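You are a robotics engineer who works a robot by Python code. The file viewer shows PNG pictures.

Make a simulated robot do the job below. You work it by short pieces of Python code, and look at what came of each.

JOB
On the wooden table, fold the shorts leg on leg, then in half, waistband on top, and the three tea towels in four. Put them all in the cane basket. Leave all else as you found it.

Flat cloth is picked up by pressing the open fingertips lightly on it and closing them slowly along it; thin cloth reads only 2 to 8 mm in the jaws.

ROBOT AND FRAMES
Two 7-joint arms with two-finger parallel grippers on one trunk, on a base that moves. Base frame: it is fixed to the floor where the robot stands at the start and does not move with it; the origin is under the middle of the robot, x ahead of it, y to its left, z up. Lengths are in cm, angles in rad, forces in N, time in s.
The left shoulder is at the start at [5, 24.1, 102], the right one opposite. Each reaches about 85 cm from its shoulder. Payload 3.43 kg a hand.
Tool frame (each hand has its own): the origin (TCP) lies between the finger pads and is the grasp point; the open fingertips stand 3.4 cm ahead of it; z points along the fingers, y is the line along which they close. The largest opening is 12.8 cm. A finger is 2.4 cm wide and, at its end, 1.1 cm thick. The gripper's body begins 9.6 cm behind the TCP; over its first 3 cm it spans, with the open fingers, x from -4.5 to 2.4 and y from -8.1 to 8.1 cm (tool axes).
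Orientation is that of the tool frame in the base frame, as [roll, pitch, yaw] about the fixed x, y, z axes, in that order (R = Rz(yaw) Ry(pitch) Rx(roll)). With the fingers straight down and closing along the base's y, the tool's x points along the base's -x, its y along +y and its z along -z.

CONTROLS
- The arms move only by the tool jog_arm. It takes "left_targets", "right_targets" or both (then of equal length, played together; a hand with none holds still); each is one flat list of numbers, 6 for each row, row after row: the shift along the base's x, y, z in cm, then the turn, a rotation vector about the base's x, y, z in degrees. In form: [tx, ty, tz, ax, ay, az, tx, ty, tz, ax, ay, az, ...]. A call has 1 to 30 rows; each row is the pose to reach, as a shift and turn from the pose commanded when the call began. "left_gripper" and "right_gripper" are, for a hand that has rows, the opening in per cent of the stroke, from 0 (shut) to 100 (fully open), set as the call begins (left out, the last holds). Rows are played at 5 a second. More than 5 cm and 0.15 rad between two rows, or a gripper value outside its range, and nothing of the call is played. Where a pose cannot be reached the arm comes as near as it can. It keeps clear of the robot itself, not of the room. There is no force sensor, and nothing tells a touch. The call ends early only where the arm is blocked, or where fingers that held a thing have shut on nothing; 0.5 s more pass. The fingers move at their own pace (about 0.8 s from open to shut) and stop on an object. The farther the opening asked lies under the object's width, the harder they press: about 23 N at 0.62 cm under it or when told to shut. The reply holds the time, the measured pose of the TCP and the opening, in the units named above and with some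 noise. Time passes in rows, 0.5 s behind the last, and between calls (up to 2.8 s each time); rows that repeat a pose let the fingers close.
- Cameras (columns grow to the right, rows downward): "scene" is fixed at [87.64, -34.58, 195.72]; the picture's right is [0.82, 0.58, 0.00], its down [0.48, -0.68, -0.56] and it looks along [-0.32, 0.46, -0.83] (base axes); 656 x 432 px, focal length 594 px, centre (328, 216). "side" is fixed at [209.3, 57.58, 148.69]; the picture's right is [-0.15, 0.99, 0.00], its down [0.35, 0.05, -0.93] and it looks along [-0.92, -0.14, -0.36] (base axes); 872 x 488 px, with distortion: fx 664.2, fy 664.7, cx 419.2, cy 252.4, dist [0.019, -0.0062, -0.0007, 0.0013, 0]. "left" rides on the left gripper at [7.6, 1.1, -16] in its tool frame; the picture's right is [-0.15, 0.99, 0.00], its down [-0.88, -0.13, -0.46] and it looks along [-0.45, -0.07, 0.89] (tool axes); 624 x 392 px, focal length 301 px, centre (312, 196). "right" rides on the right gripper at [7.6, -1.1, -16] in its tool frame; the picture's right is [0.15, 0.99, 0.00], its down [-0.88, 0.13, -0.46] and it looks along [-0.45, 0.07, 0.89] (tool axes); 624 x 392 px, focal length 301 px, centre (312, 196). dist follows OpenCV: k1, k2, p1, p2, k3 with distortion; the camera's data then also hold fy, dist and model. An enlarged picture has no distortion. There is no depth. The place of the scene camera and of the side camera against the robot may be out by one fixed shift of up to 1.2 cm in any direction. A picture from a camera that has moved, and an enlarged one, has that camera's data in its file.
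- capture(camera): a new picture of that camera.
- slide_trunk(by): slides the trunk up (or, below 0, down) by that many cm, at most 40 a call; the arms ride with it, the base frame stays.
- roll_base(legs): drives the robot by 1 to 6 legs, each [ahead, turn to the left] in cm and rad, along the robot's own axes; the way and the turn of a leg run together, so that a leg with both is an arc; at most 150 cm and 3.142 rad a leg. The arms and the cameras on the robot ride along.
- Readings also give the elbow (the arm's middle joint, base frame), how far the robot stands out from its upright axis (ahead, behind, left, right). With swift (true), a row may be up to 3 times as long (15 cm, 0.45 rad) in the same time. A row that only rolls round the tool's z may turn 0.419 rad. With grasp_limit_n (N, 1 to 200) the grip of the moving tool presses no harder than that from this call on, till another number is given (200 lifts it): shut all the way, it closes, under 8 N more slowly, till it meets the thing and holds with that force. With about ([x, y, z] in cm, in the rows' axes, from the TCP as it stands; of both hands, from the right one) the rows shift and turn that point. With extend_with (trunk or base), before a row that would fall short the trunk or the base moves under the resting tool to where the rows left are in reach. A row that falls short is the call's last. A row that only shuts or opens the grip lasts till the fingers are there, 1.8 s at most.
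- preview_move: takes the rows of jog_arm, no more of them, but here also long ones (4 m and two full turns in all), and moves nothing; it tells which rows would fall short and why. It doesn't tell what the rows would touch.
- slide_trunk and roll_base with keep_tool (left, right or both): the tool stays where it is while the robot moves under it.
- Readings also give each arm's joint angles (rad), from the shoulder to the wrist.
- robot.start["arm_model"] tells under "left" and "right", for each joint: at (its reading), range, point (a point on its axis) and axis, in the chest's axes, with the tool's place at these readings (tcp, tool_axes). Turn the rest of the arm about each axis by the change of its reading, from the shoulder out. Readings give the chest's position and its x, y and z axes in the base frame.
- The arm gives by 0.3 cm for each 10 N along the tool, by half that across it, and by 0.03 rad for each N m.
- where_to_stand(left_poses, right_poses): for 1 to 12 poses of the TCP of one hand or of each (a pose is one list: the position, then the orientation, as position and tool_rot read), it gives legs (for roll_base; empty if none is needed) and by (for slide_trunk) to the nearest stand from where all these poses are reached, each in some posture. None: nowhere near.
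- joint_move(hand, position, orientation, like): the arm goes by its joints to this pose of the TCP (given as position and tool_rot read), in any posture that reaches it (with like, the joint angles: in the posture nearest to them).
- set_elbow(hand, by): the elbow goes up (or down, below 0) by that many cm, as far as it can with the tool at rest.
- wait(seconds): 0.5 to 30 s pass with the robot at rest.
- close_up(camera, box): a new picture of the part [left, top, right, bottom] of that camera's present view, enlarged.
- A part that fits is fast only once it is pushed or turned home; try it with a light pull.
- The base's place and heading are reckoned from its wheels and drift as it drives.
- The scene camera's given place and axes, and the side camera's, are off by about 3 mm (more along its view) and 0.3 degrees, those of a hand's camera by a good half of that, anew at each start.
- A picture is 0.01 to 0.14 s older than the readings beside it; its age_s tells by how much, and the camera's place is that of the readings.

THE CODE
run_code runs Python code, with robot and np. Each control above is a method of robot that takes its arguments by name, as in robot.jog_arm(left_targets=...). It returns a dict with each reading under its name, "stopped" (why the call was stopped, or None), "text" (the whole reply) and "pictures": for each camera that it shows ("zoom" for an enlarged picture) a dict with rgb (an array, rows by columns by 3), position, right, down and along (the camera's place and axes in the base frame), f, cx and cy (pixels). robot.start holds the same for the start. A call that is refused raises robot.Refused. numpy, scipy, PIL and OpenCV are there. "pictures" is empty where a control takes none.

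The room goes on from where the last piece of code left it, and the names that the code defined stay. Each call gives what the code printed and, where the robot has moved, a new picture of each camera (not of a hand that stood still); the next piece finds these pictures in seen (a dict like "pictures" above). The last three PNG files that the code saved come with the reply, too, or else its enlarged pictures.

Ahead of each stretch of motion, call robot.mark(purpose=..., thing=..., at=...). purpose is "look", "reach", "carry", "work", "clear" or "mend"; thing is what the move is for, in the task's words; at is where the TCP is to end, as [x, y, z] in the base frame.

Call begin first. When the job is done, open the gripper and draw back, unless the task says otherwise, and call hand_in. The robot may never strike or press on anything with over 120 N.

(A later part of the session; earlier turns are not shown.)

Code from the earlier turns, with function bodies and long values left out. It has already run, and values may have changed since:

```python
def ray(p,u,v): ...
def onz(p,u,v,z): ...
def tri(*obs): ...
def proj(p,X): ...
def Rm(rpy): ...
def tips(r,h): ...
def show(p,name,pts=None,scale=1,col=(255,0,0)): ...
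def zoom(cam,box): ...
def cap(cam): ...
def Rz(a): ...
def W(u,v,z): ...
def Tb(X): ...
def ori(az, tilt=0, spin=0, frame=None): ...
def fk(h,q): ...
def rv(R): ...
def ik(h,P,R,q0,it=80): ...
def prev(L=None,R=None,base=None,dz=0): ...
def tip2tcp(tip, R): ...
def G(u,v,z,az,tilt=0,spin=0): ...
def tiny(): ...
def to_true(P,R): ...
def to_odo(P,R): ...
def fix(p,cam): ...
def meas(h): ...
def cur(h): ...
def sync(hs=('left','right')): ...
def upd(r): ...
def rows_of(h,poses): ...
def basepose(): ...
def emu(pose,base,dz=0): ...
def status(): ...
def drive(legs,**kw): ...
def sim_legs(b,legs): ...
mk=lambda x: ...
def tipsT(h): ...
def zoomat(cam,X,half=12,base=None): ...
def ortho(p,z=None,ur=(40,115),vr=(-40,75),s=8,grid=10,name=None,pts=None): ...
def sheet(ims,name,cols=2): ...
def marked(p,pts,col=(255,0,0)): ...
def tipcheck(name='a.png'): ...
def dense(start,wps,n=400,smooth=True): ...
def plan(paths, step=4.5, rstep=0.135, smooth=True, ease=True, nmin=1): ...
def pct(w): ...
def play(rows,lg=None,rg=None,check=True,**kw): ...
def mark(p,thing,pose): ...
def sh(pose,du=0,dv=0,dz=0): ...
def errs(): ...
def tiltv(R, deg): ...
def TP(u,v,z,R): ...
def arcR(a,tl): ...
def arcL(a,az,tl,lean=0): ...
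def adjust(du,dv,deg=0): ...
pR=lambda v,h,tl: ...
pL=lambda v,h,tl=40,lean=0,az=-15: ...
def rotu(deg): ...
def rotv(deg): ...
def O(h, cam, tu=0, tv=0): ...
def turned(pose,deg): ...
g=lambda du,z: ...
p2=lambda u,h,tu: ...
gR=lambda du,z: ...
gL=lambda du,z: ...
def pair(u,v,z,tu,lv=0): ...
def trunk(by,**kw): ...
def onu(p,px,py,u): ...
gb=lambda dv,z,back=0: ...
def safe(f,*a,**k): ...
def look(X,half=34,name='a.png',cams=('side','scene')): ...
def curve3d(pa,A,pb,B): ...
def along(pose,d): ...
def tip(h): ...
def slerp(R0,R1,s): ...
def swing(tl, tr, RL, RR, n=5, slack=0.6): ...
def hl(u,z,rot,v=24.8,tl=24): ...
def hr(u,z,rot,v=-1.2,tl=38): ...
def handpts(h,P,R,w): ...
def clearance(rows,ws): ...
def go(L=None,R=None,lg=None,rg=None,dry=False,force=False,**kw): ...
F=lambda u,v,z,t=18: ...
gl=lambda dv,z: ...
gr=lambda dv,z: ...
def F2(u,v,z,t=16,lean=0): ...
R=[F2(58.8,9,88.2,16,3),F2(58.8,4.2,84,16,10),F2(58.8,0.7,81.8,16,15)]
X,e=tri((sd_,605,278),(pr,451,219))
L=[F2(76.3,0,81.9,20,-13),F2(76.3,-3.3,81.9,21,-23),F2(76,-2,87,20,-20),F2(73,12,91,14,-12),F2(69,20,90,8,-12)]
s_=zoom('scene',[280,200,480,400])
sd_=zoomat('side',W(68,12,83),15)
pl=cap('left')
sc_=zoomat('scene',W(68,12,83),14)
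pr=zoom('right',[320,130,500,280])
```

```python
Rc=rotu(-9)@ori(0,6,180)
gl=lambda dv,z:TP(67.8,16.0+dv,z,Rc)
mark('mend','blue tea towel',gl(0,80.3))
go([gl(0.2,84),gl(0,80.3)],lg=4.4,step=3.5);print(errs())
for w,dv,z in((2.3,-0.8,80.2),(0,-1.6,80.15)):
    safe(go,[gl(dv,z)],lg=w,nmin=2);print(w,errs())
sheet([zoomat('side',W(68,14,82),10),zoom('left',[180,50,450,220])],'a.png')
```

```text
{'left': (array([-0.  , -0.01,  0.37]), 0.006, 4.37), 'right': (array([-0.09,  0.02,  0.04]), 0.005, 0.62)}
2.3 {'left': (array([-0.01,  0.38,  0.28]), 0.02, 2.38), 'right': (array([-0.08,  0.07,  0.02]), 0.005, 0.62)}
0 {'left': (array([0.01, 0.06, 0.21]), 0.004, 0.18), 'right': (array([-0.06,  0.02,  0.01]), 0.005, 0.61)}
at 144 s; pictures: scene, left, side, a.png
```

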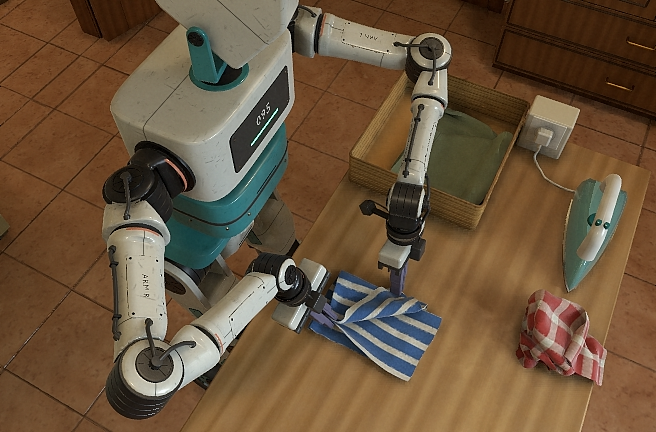

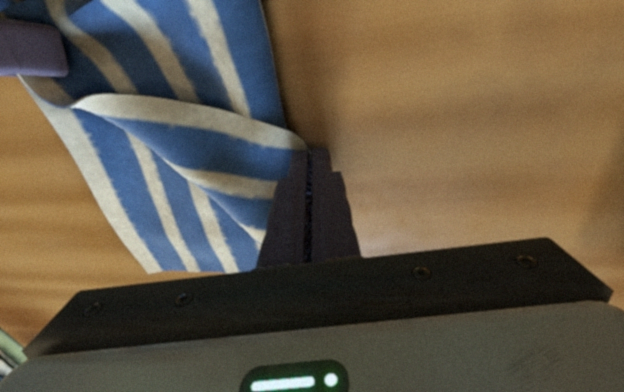

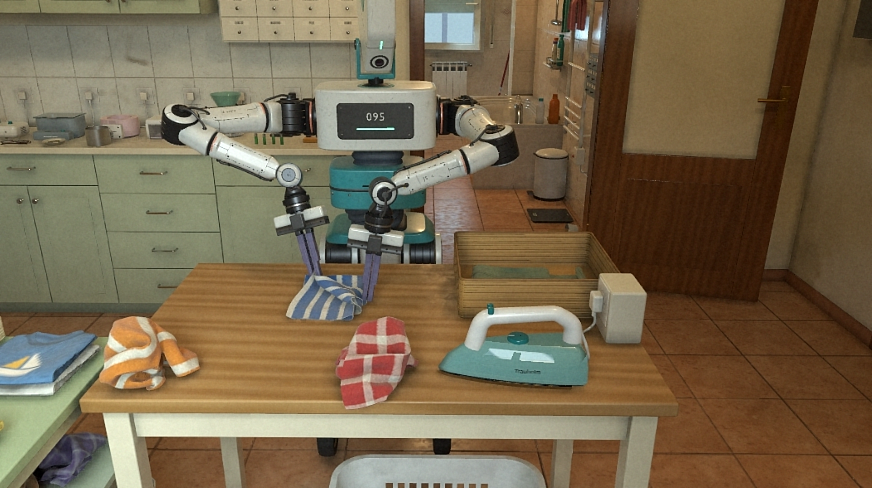

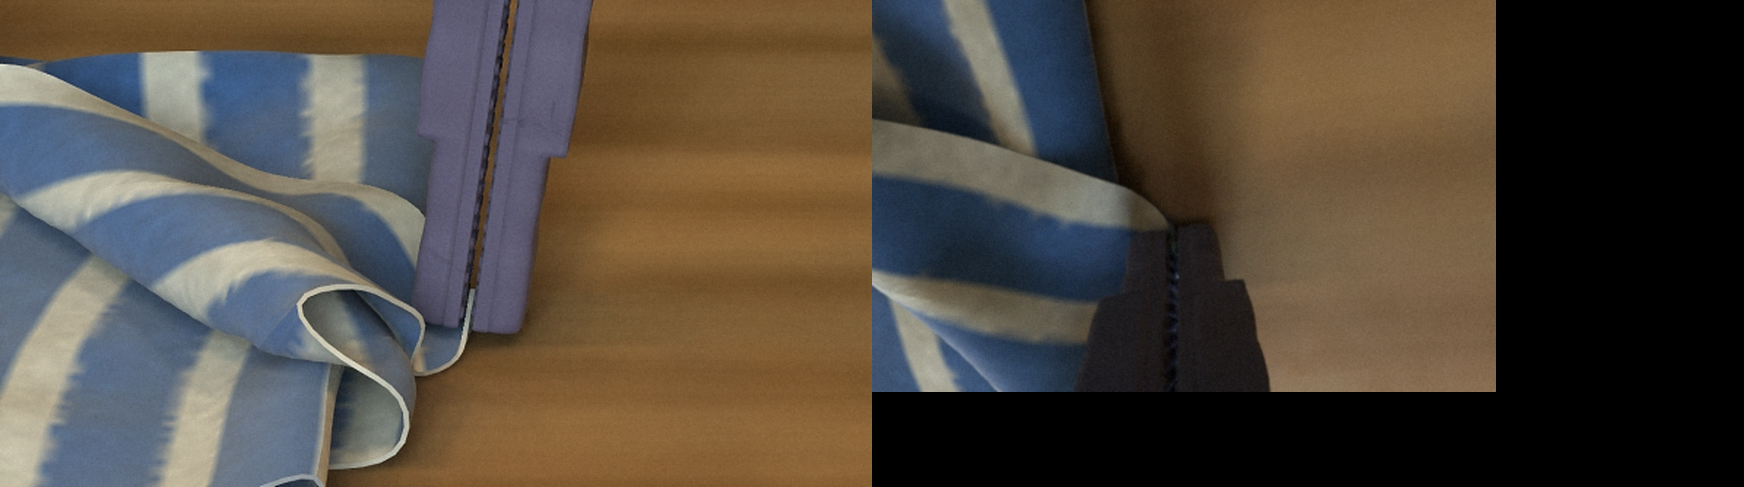

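```python
def F3(u,v,z,t,lean,yaw): return TP(u,v,z,rotu(lean)@rotv(t)@ori(yaw,0,180))
L=[F3(69,13.3,84.5,8,-9,3),F3(72.3,8.5,87.3,13,-10,12),F3(74.8,3.3,84.8,18,-11,20),F3(75.8,-0.8,81.9,21,-13,25)]
print(go(L,step=3,dry=True))
mark('mend','blue tea towel',L[-1])
go(L,step=3);print(errs())
s_=zoom('scene',[280,200,480,400])
ortho(s_,z=80.8,ur=(48,90),vr=(-12,36),s=16,grid=5,name='o1.png')
sheet([zoomat('side',W(68,7,83),15),cap('right')],'a.png')
```

```text
(9, 'every row is in reach')
{'left': (array([0.04, 0.07, 0.03]), 0.005, 0.18), 'right': (array([-0.02,  0.03,  0.01]), 0.005, 0.61)}
at 147 s; pictures: scene, left, side, o1.png, a.png
```

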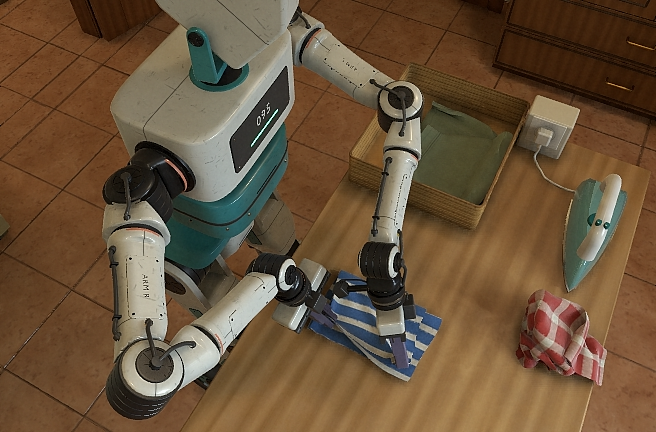

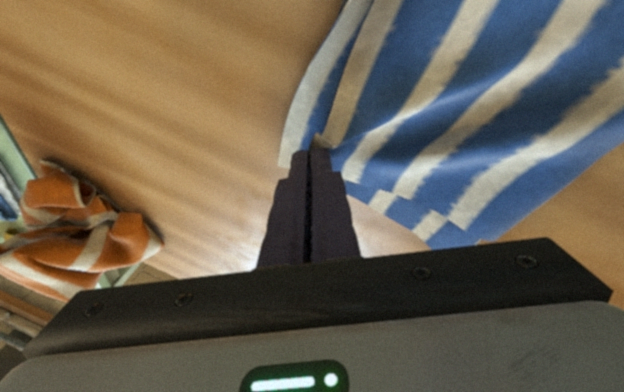

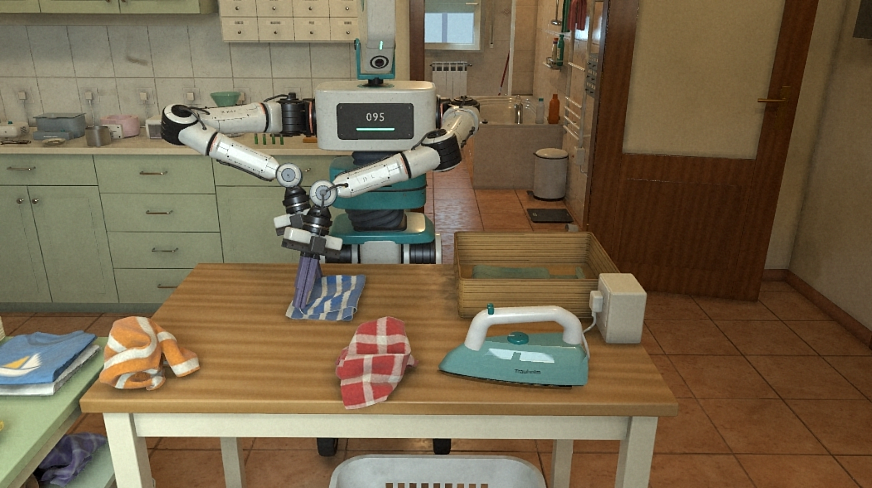

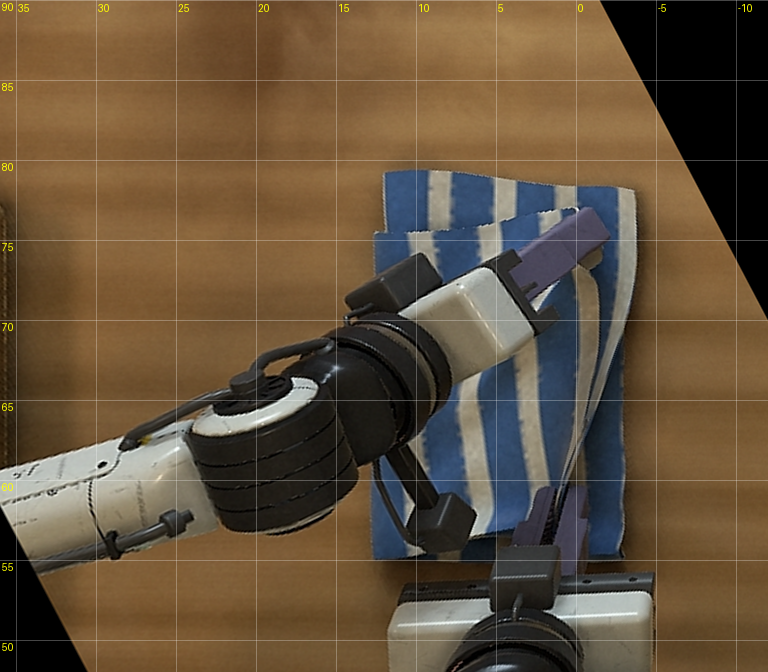

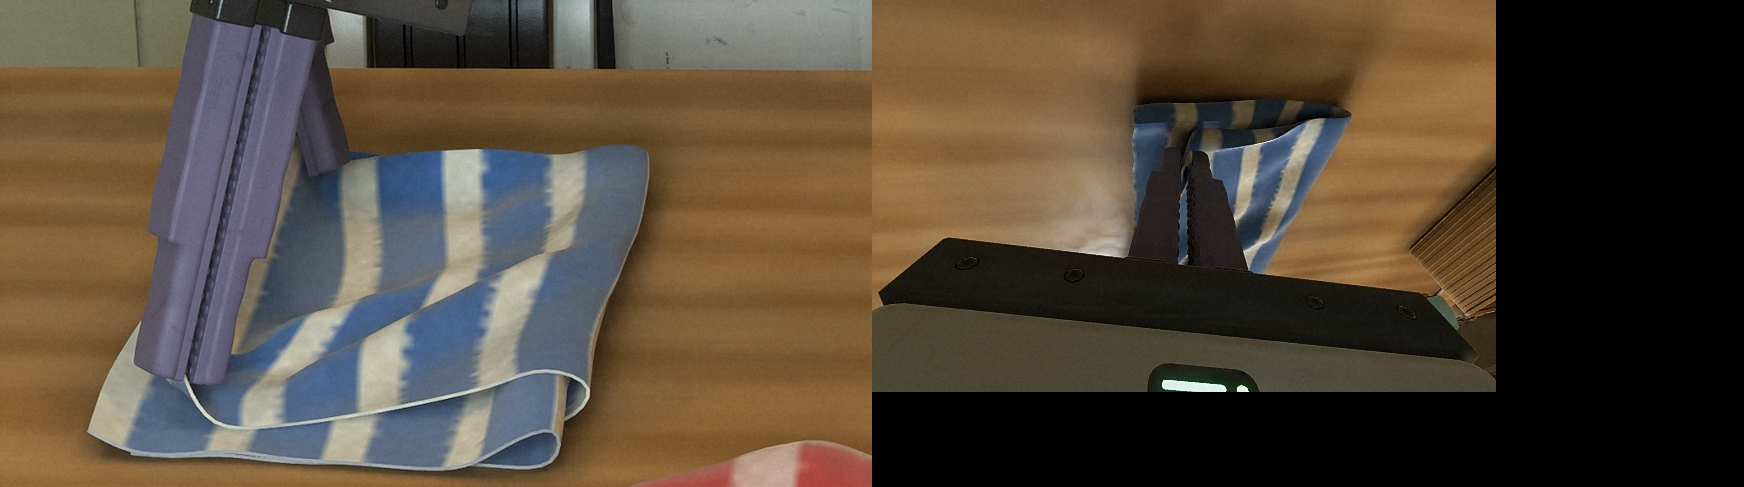

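```python
L0=F3(75.9,-0.9,82.2,21,-13,25);R0=F2(58.6,0.5,82.2,16,14)
L=[F3(77.5,-3.6,82.2,23,-21,25),F3(78,-3,87,23,-18,22),F3(72,6,91,15,-12,10),F3(66,11.3,87,5,-8,0)]
R=[F2(58,-3.8,82.0,16,12),F2(57.5,-7,86,14,10),F2(60,-14,93,10,8),TP(64,-18,98,ori(120,8,0))]
print(go([L0]+L,[R0]+R,dry=True,lg=3,rg=3.2))
mark('clear','blue tea towel',L[1])
go([L0],[R0],lg=2.6,rg=3.2,nmin=2)
go(L,R,step=4);status()
s_=zoom('scene',[280,200,480,400])
sheet([ortho(s_,z=80.8,ur=(48,86),vr=(-10,22),s=18,grid=2),ortho(cap('left'),z=80.8,ur=(48,86),vr=(-10,22),s=18,grid=2)],'o1.png')
sheet([zoomat('side',W(68,7,83),15)],'a.png',cols=1)
```

```text
(15, 'every row is in reach')
left tcp(uvz) [65.7  11.85 90.33] err [-0.    0.08 -0.02] rot err 0.007 w 2.57 q [ 1.63  0.2  -1.77  1.67  1.54 -1.23  1.45] elbow [ 57.01  43.87 119.3 ]
right tcp(uvz) [ 64.22 -18.35 101.37] err [-0.02  0.06  0.  ] rot err 0.003 w 3.21 q [ 2.04  1.24 -1.91  1.87 -1.26  1.61 -1.43] elbow [ 40.94 -38.   122.7 ]
base [22.66 13.9   2.48] chest z 117.96 t 151.1 stopped None
at 151 s; pictures: scene, right, left, side, o1.png, a.png
```

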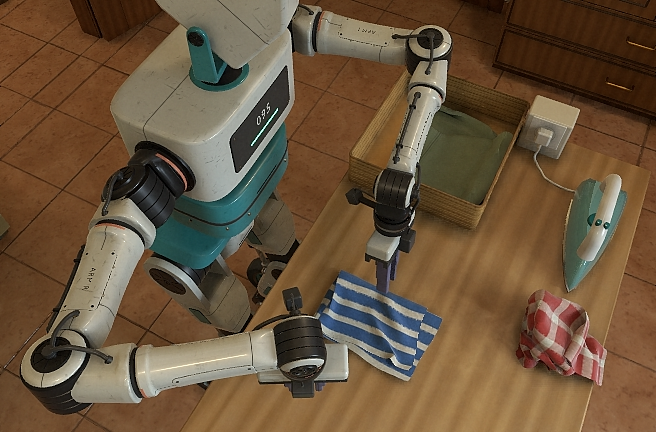

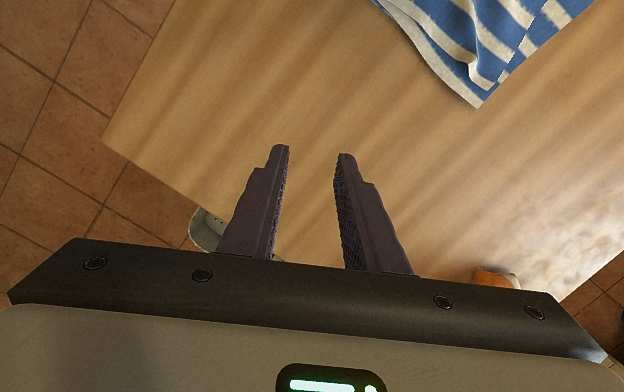

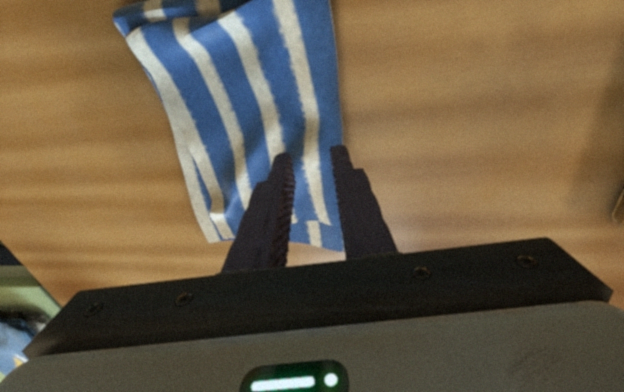

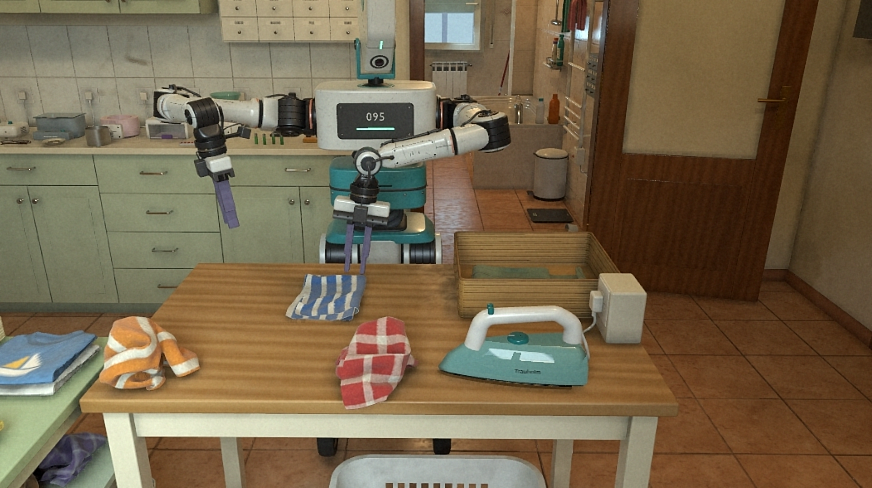

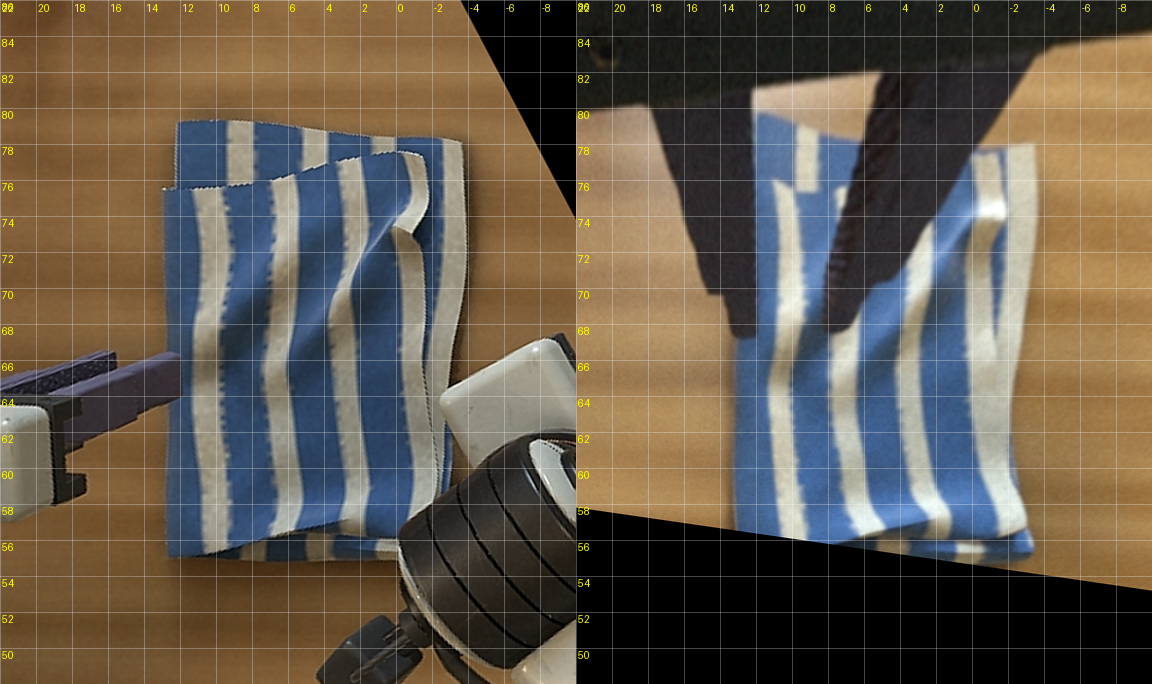

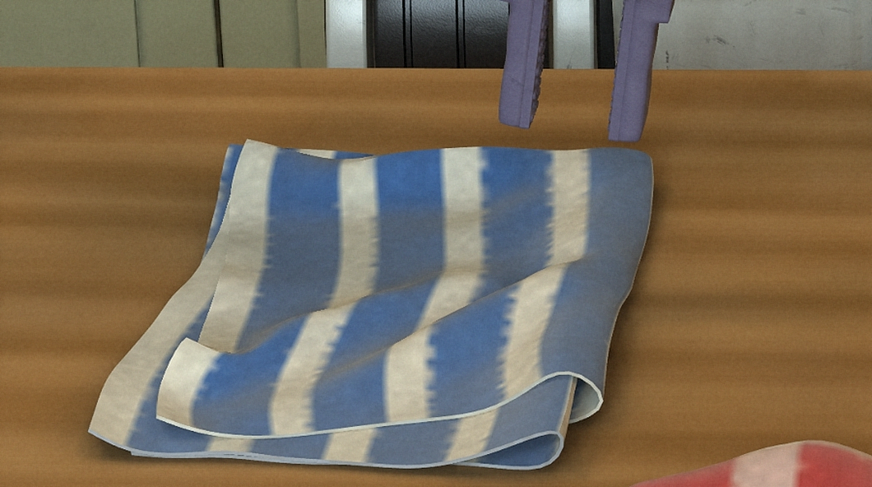

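```python
Rc=rotu(-7)@ori(0,3,180)
gl=lambda dv,z:TP(66.5,10.9+dv,z,Rc)
mark('reach','blue tea towel',gl(0,80.1))
go([gl(0.1,84.5),gl(0,80.1)],lg=5.8,step=3.0,nmin=3);print(errs())
mark('work','blue tea towel',gl(-2,80.3))
for w,dv,z in((3.8,-0.8,80.15),(2.0,-1.5,80.25),(0,-2.0,80.4)):
    safe(go,[gl(dv,z)],lg=w,nmin=2);print(w,errs())
sheet([zoomat('side',W(68,8,82),12),zoom('left',[180,50,450,220])],'a.png')
```

```text
{'left': (array([0.01, 0.03, 0.46]), 0.007, 5.76), 'right': (array([-0.05,  0.07,  0.06]), 0.002, 3.21)}
3.8 {'left': (array([0.04, 0.49, 0.26]), 0.025, 3.93), 'right': (array([-0.06,  0.12,  0.03]), 0.001, 3.21)}
left tcp(uvz) [66.29  9.81 83.75] err [0. 0. 0.] rot err 0.000 w 1.82 q [ 1.5   0.08 -1.83  1.48  1.5  -1.17  1.38] elbow [ 57.35  40.49 115.3 ]
right tcp(uvz) [ 64.22 -18.36 101.37] err [-0.02  0.05  0.  ] rot err 0.002 w 3.21 q [ 2.04  1.24 -1.91  1.87 -1.26  1.61 -1.43] elbow [ 40.94 -38.   122.7 ]
base [22.66 13.89  2.48] chest z 118.02 t 154.8 stopped stopped in row 2 (left hand): the held thing left the tool; the commanded pose is now the measured one
(note) stopped: stopped in row 2 (left hand): the held thing left the tool; the commanded pose is now the measured one
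2.0 {'left': (array([0., 0., 0.]), 0.0, 1.82), 'right': (array([-0.02,  0.05,  0.  ]), 0.002, 3.21)}
0 {'left': (array([0.04, 0.04, 0.06]), 0.003, 1.25), 'right': (array([-0.02,  0.06,  0.  ]), 0.002, 3.21)}
at 156 s; pictures: scene, left, side, a.png
```

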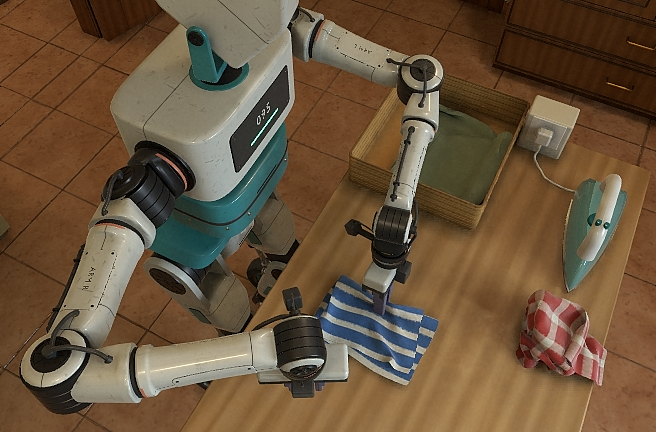

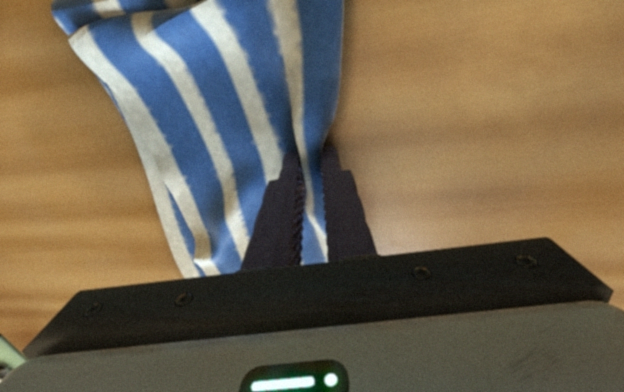

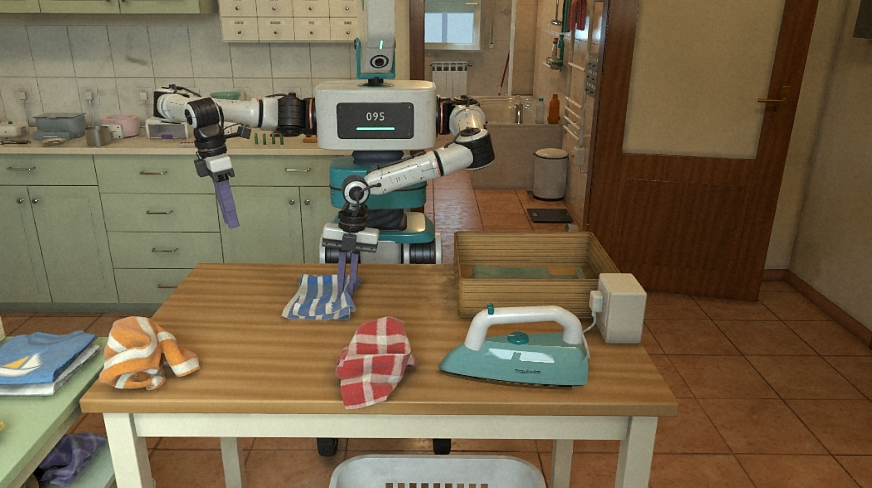

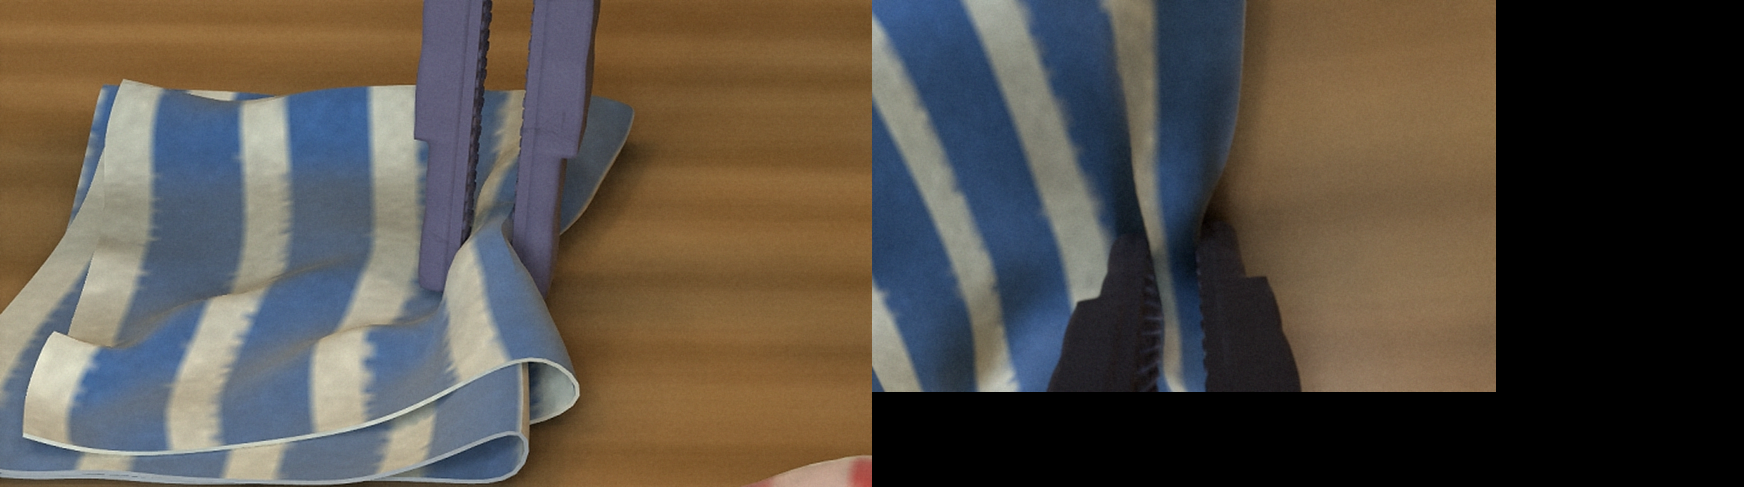

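```python
L=[TP(66.5,8.5,86,rotu(-8)@ori(0,3,180)),TP(66.3,9,96,rotu(-8)@ori(0,3,180))]
mark('carry','blue tea towel',TP(65,52,84,Rc))
go(L,step=3.2);print(errs())
sheet([zoomat('side',W(66,8,89),18),zoomat('scene',W(66,8,88),18)],'a.png')
```

```text
{'left': (array([-0.01,  0.04, -0.  ]), 0.003, 1.22), 'right': (array([-0.01,  0.05,  0.  ]), 0.002, 3.21)}
at 158 s; pictures: scene, left, side, a.png
```

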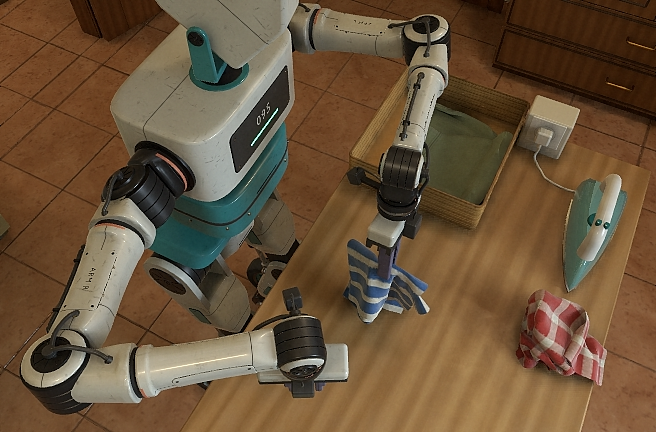

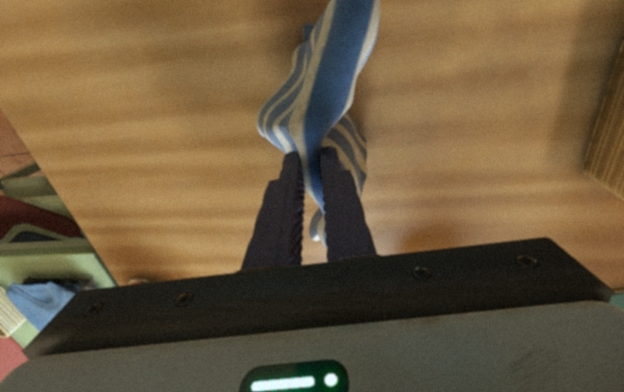

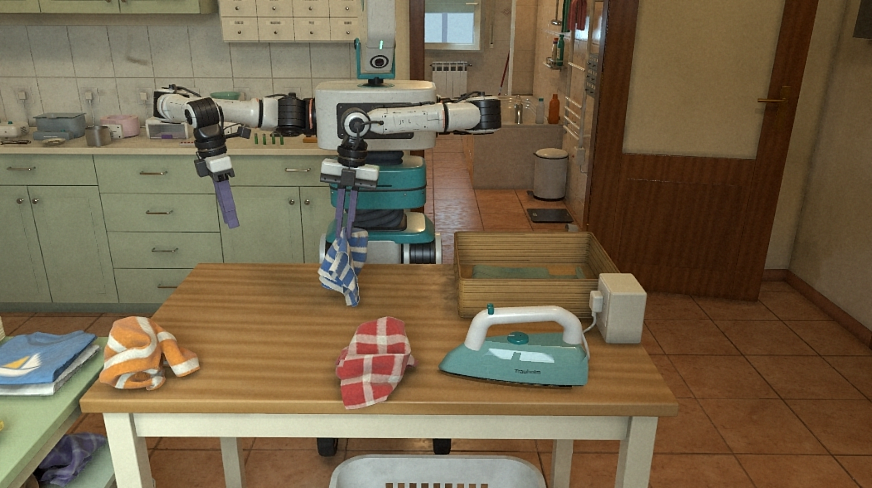

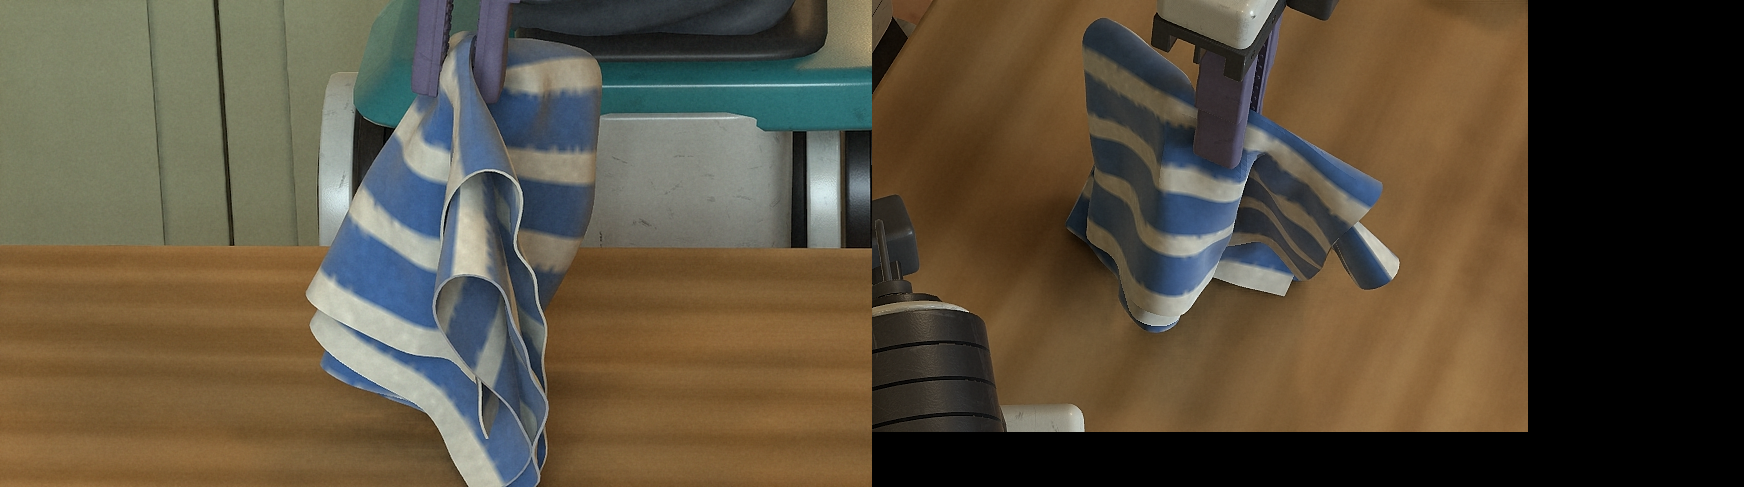

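```python
def C1(u,v,z,lean,t=3): return TP(u,v,z,rotu(lean)@ori(0,t,180))
L=[C1(65.5,20,106,-7),C1(64,36,108.5,-6),C1(63.3,44,104.5,-6),C1(63.3,44.8,98.5,-7),C1(63.3,49,92,-13),C1(63.3,55,86.8,-18),C1(63.3,59.5,84.9,-20),C1(63.3,65.5,84.4,-20)]
print(go(L,step=3.4,dry=True))
mark('carry','blue tea towel',L[-1])
go(L,step=3.4);print(errs())
s_=zoom('scene',[340,55,540,187])
ortho(s_,z=83,ur=(42,82),vr=(32,78),s=16,grid=5,name='o1.png')
sheet([zoomat('side',W(62,56,86),22),s_],'a.png')
```

```text
(24, 'every row is in reach')
{'left': (array([ 0.  , -0.02, -0.01]), 0.004, 1.23), 'right': (array([-0.02,  0.05, -0.01]), 0.002, 3.21)}
at 164 s; pictures: scene, left, side, o1.png, a.png
```

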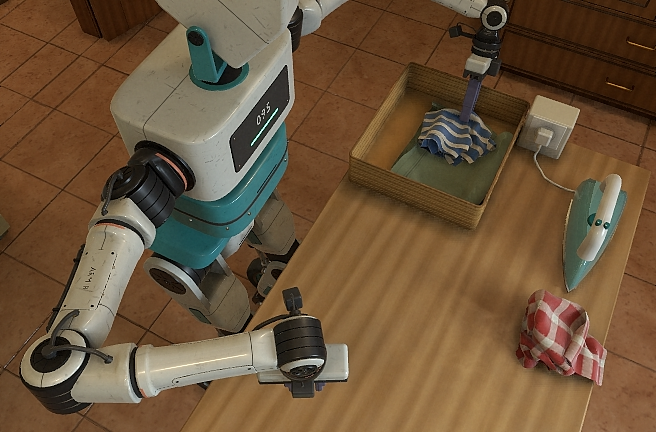

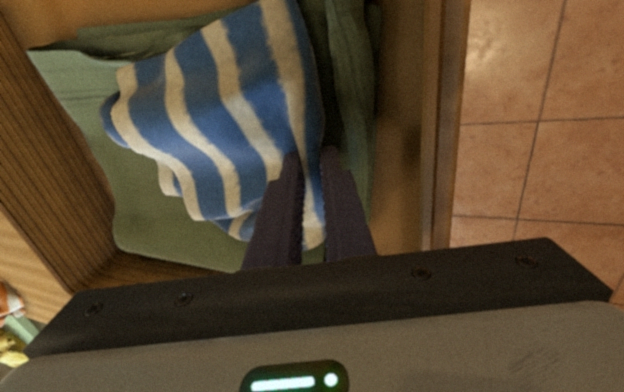

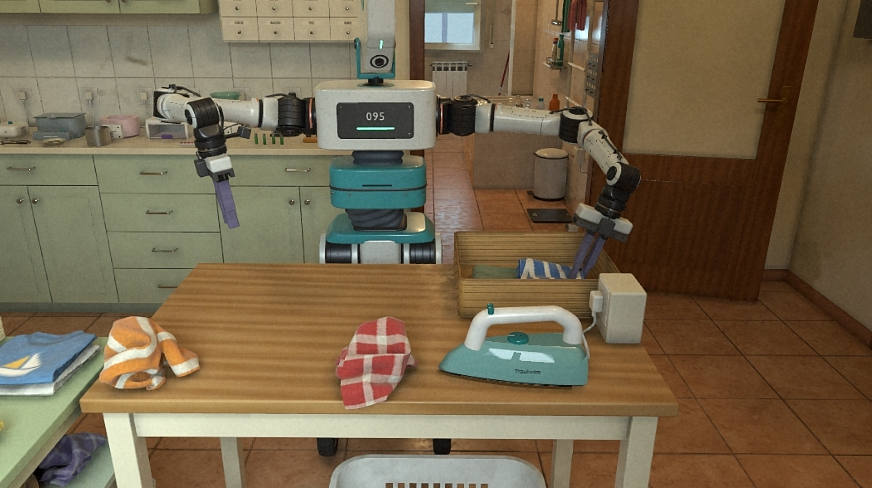

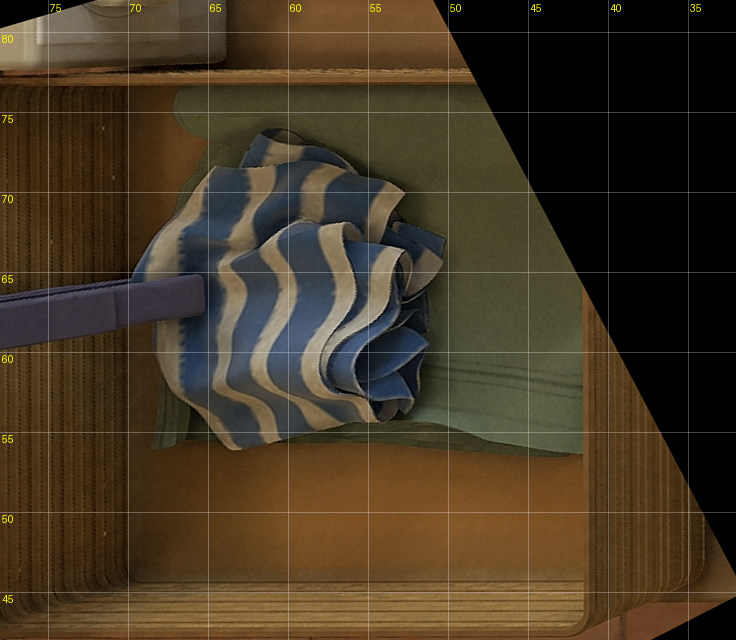

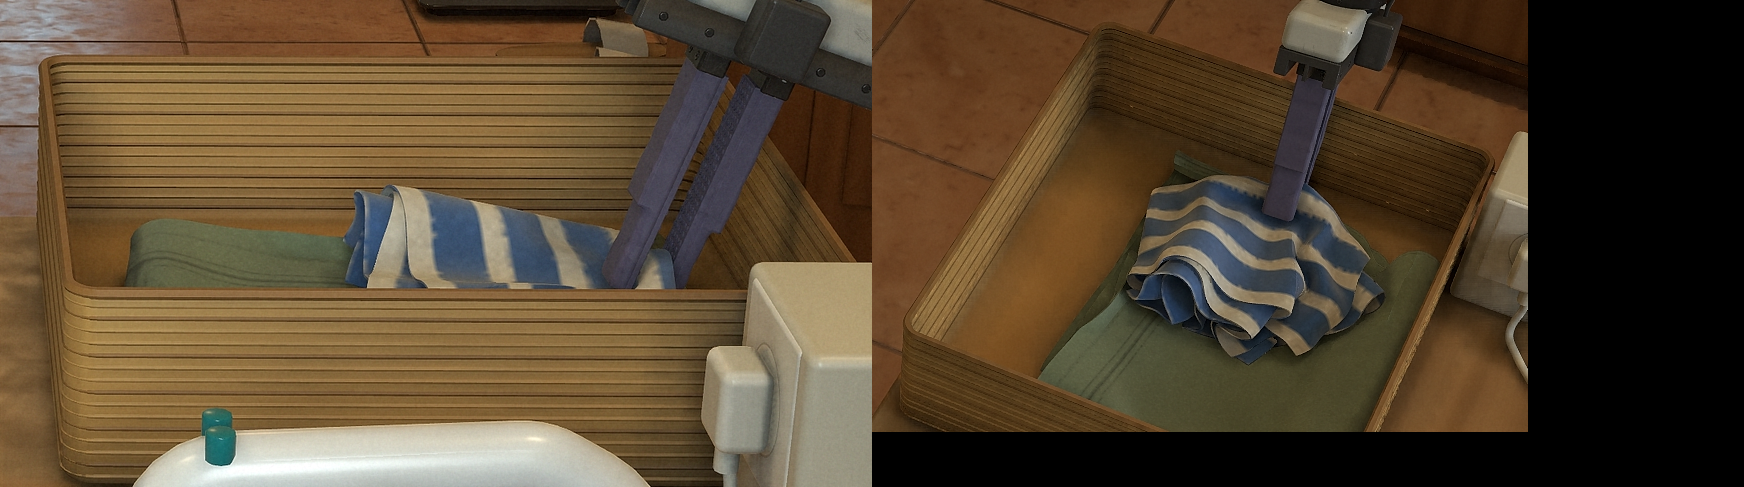

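```python
L=[C1(63.3,62,84.1,-24),C1(63.3,58.5,84.1,-28)]
mark('mend','blue tea towel',L[-1])
go(L,step=2.2);print(errs())
s_=zoom('scene',[340,55,540,187])
ortho(s_,z=83,ur=(42,82),vr=(32,78),s=16,grid=5,name='o1.png')
sheet([zoomat('side',W(62,56,86),22),s_],'a.png')
```

```text
clearance {('left', 'basket left'): (1.7, 4)}
{'left': (array([ 0.04, -0.02, -0.02]), 0.006, 1.23), 'right': (array([-0.02,  0.06,  0.  ]), 0.002, 3.21)}
at 166 s; pictures: scene, left, side, o1.png, a.png
```

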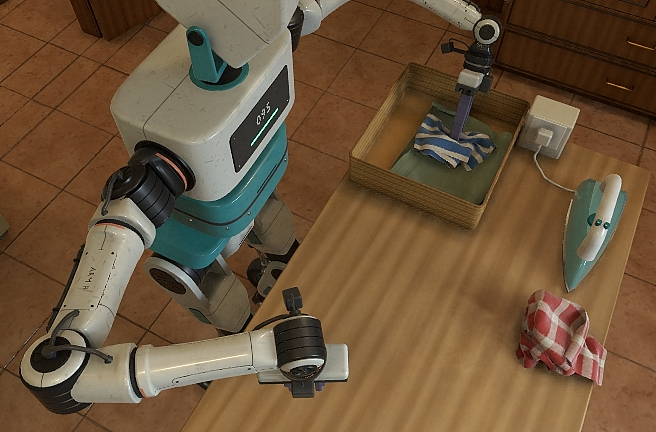

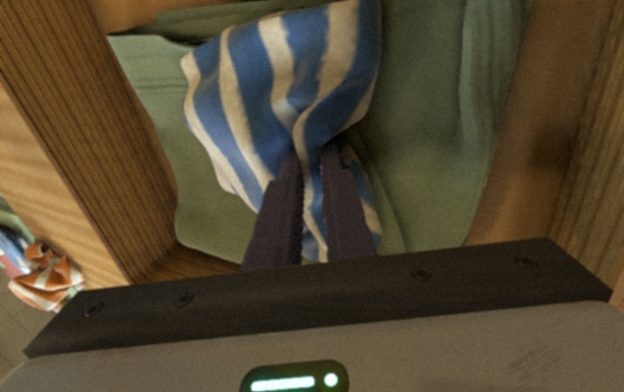

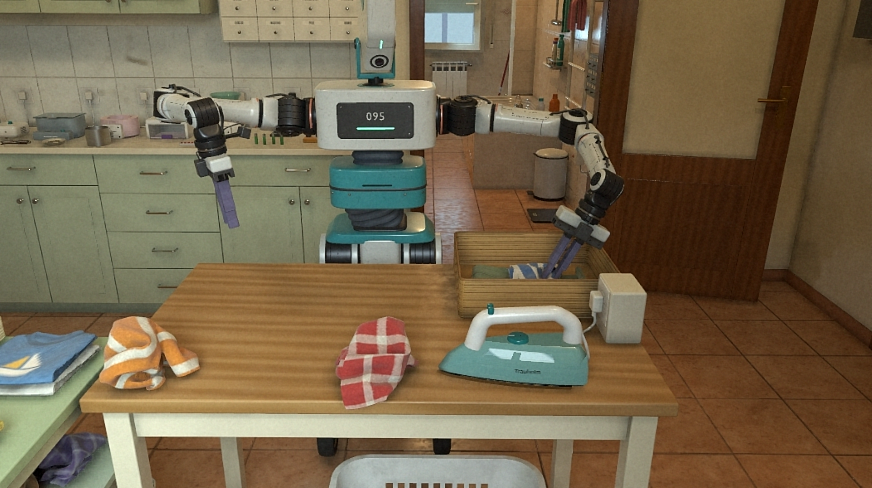

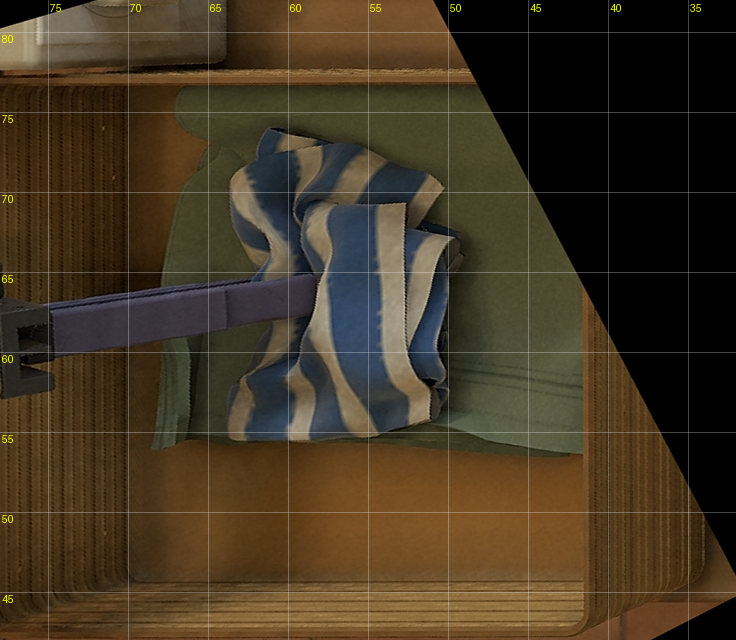

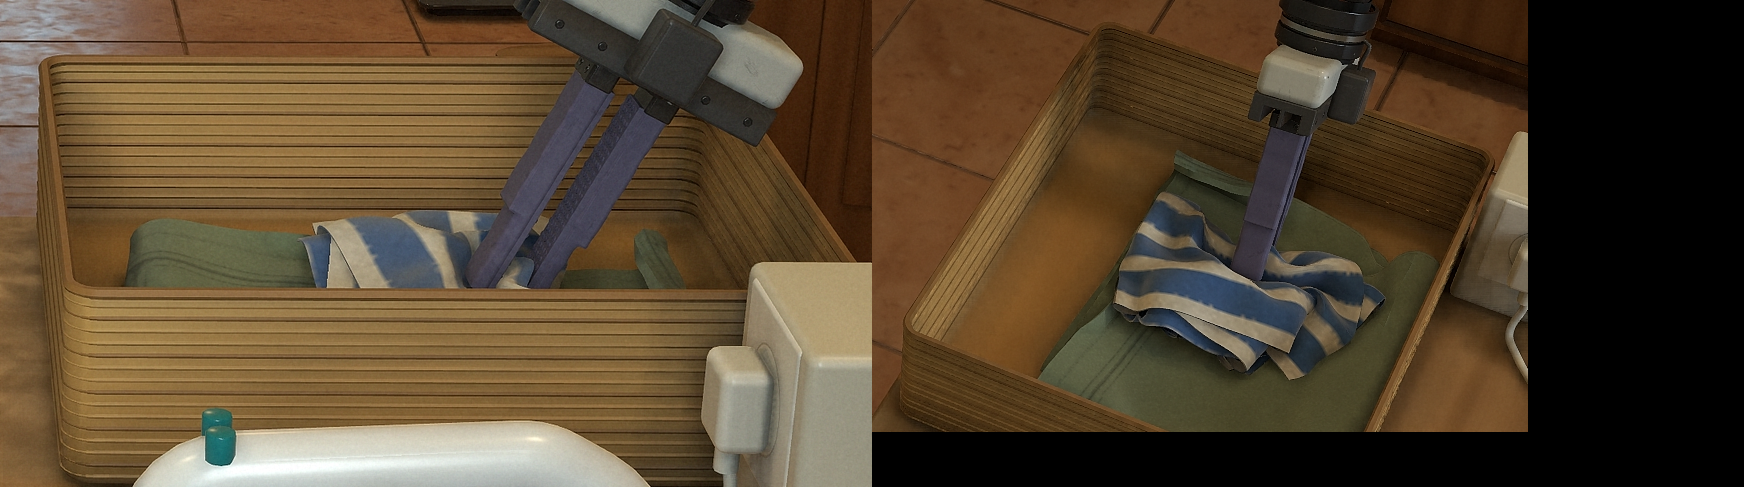

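```python
L=[C1(63.3,58.5,90,-22),C1(63.3,56,100,-12),TP(64,50,108,rotu(-8)@ori(-15,3,180)),TP(66,32,108,rotu(-12)@ori(-55,2,180)),TP(68,17,103,O('left',90,0,-20))]
R=[TP(64,-17,99,O('right',116,0,12)),TP(65,-15,100,O('right',110,0,18)),TP(66,-12,102,O('right',103,0,26)),TP(67,-8,104,O('right',96,0,36)),TP(68,-4,106,O('right',90,0,45))]
print(go(L,R,step=4,dry=True))
mark('mend','blue tea towel',L[-1])
go(L,R,step=4,rg=7);print(errs())
robot.wait(seconds=0.5) if False else None
s1=zoomat('side',W(68,15,96),20);s2=zoomat('scene',W(68,15,96),18);s3=cap('right');s4=cap('left')
sheet([s1,s2,s3,s4],'a.png')
```

```text
(18, 'every row is in reach')
{'left': (array([ 0.04, -0.04, -0.04]), 0.004, 0.74), 'right': (array([-0.02,  0.05,  0.01]), 0.007, 7.01)}
at 170 s; pictures: scene, right, left, side, a.png
```

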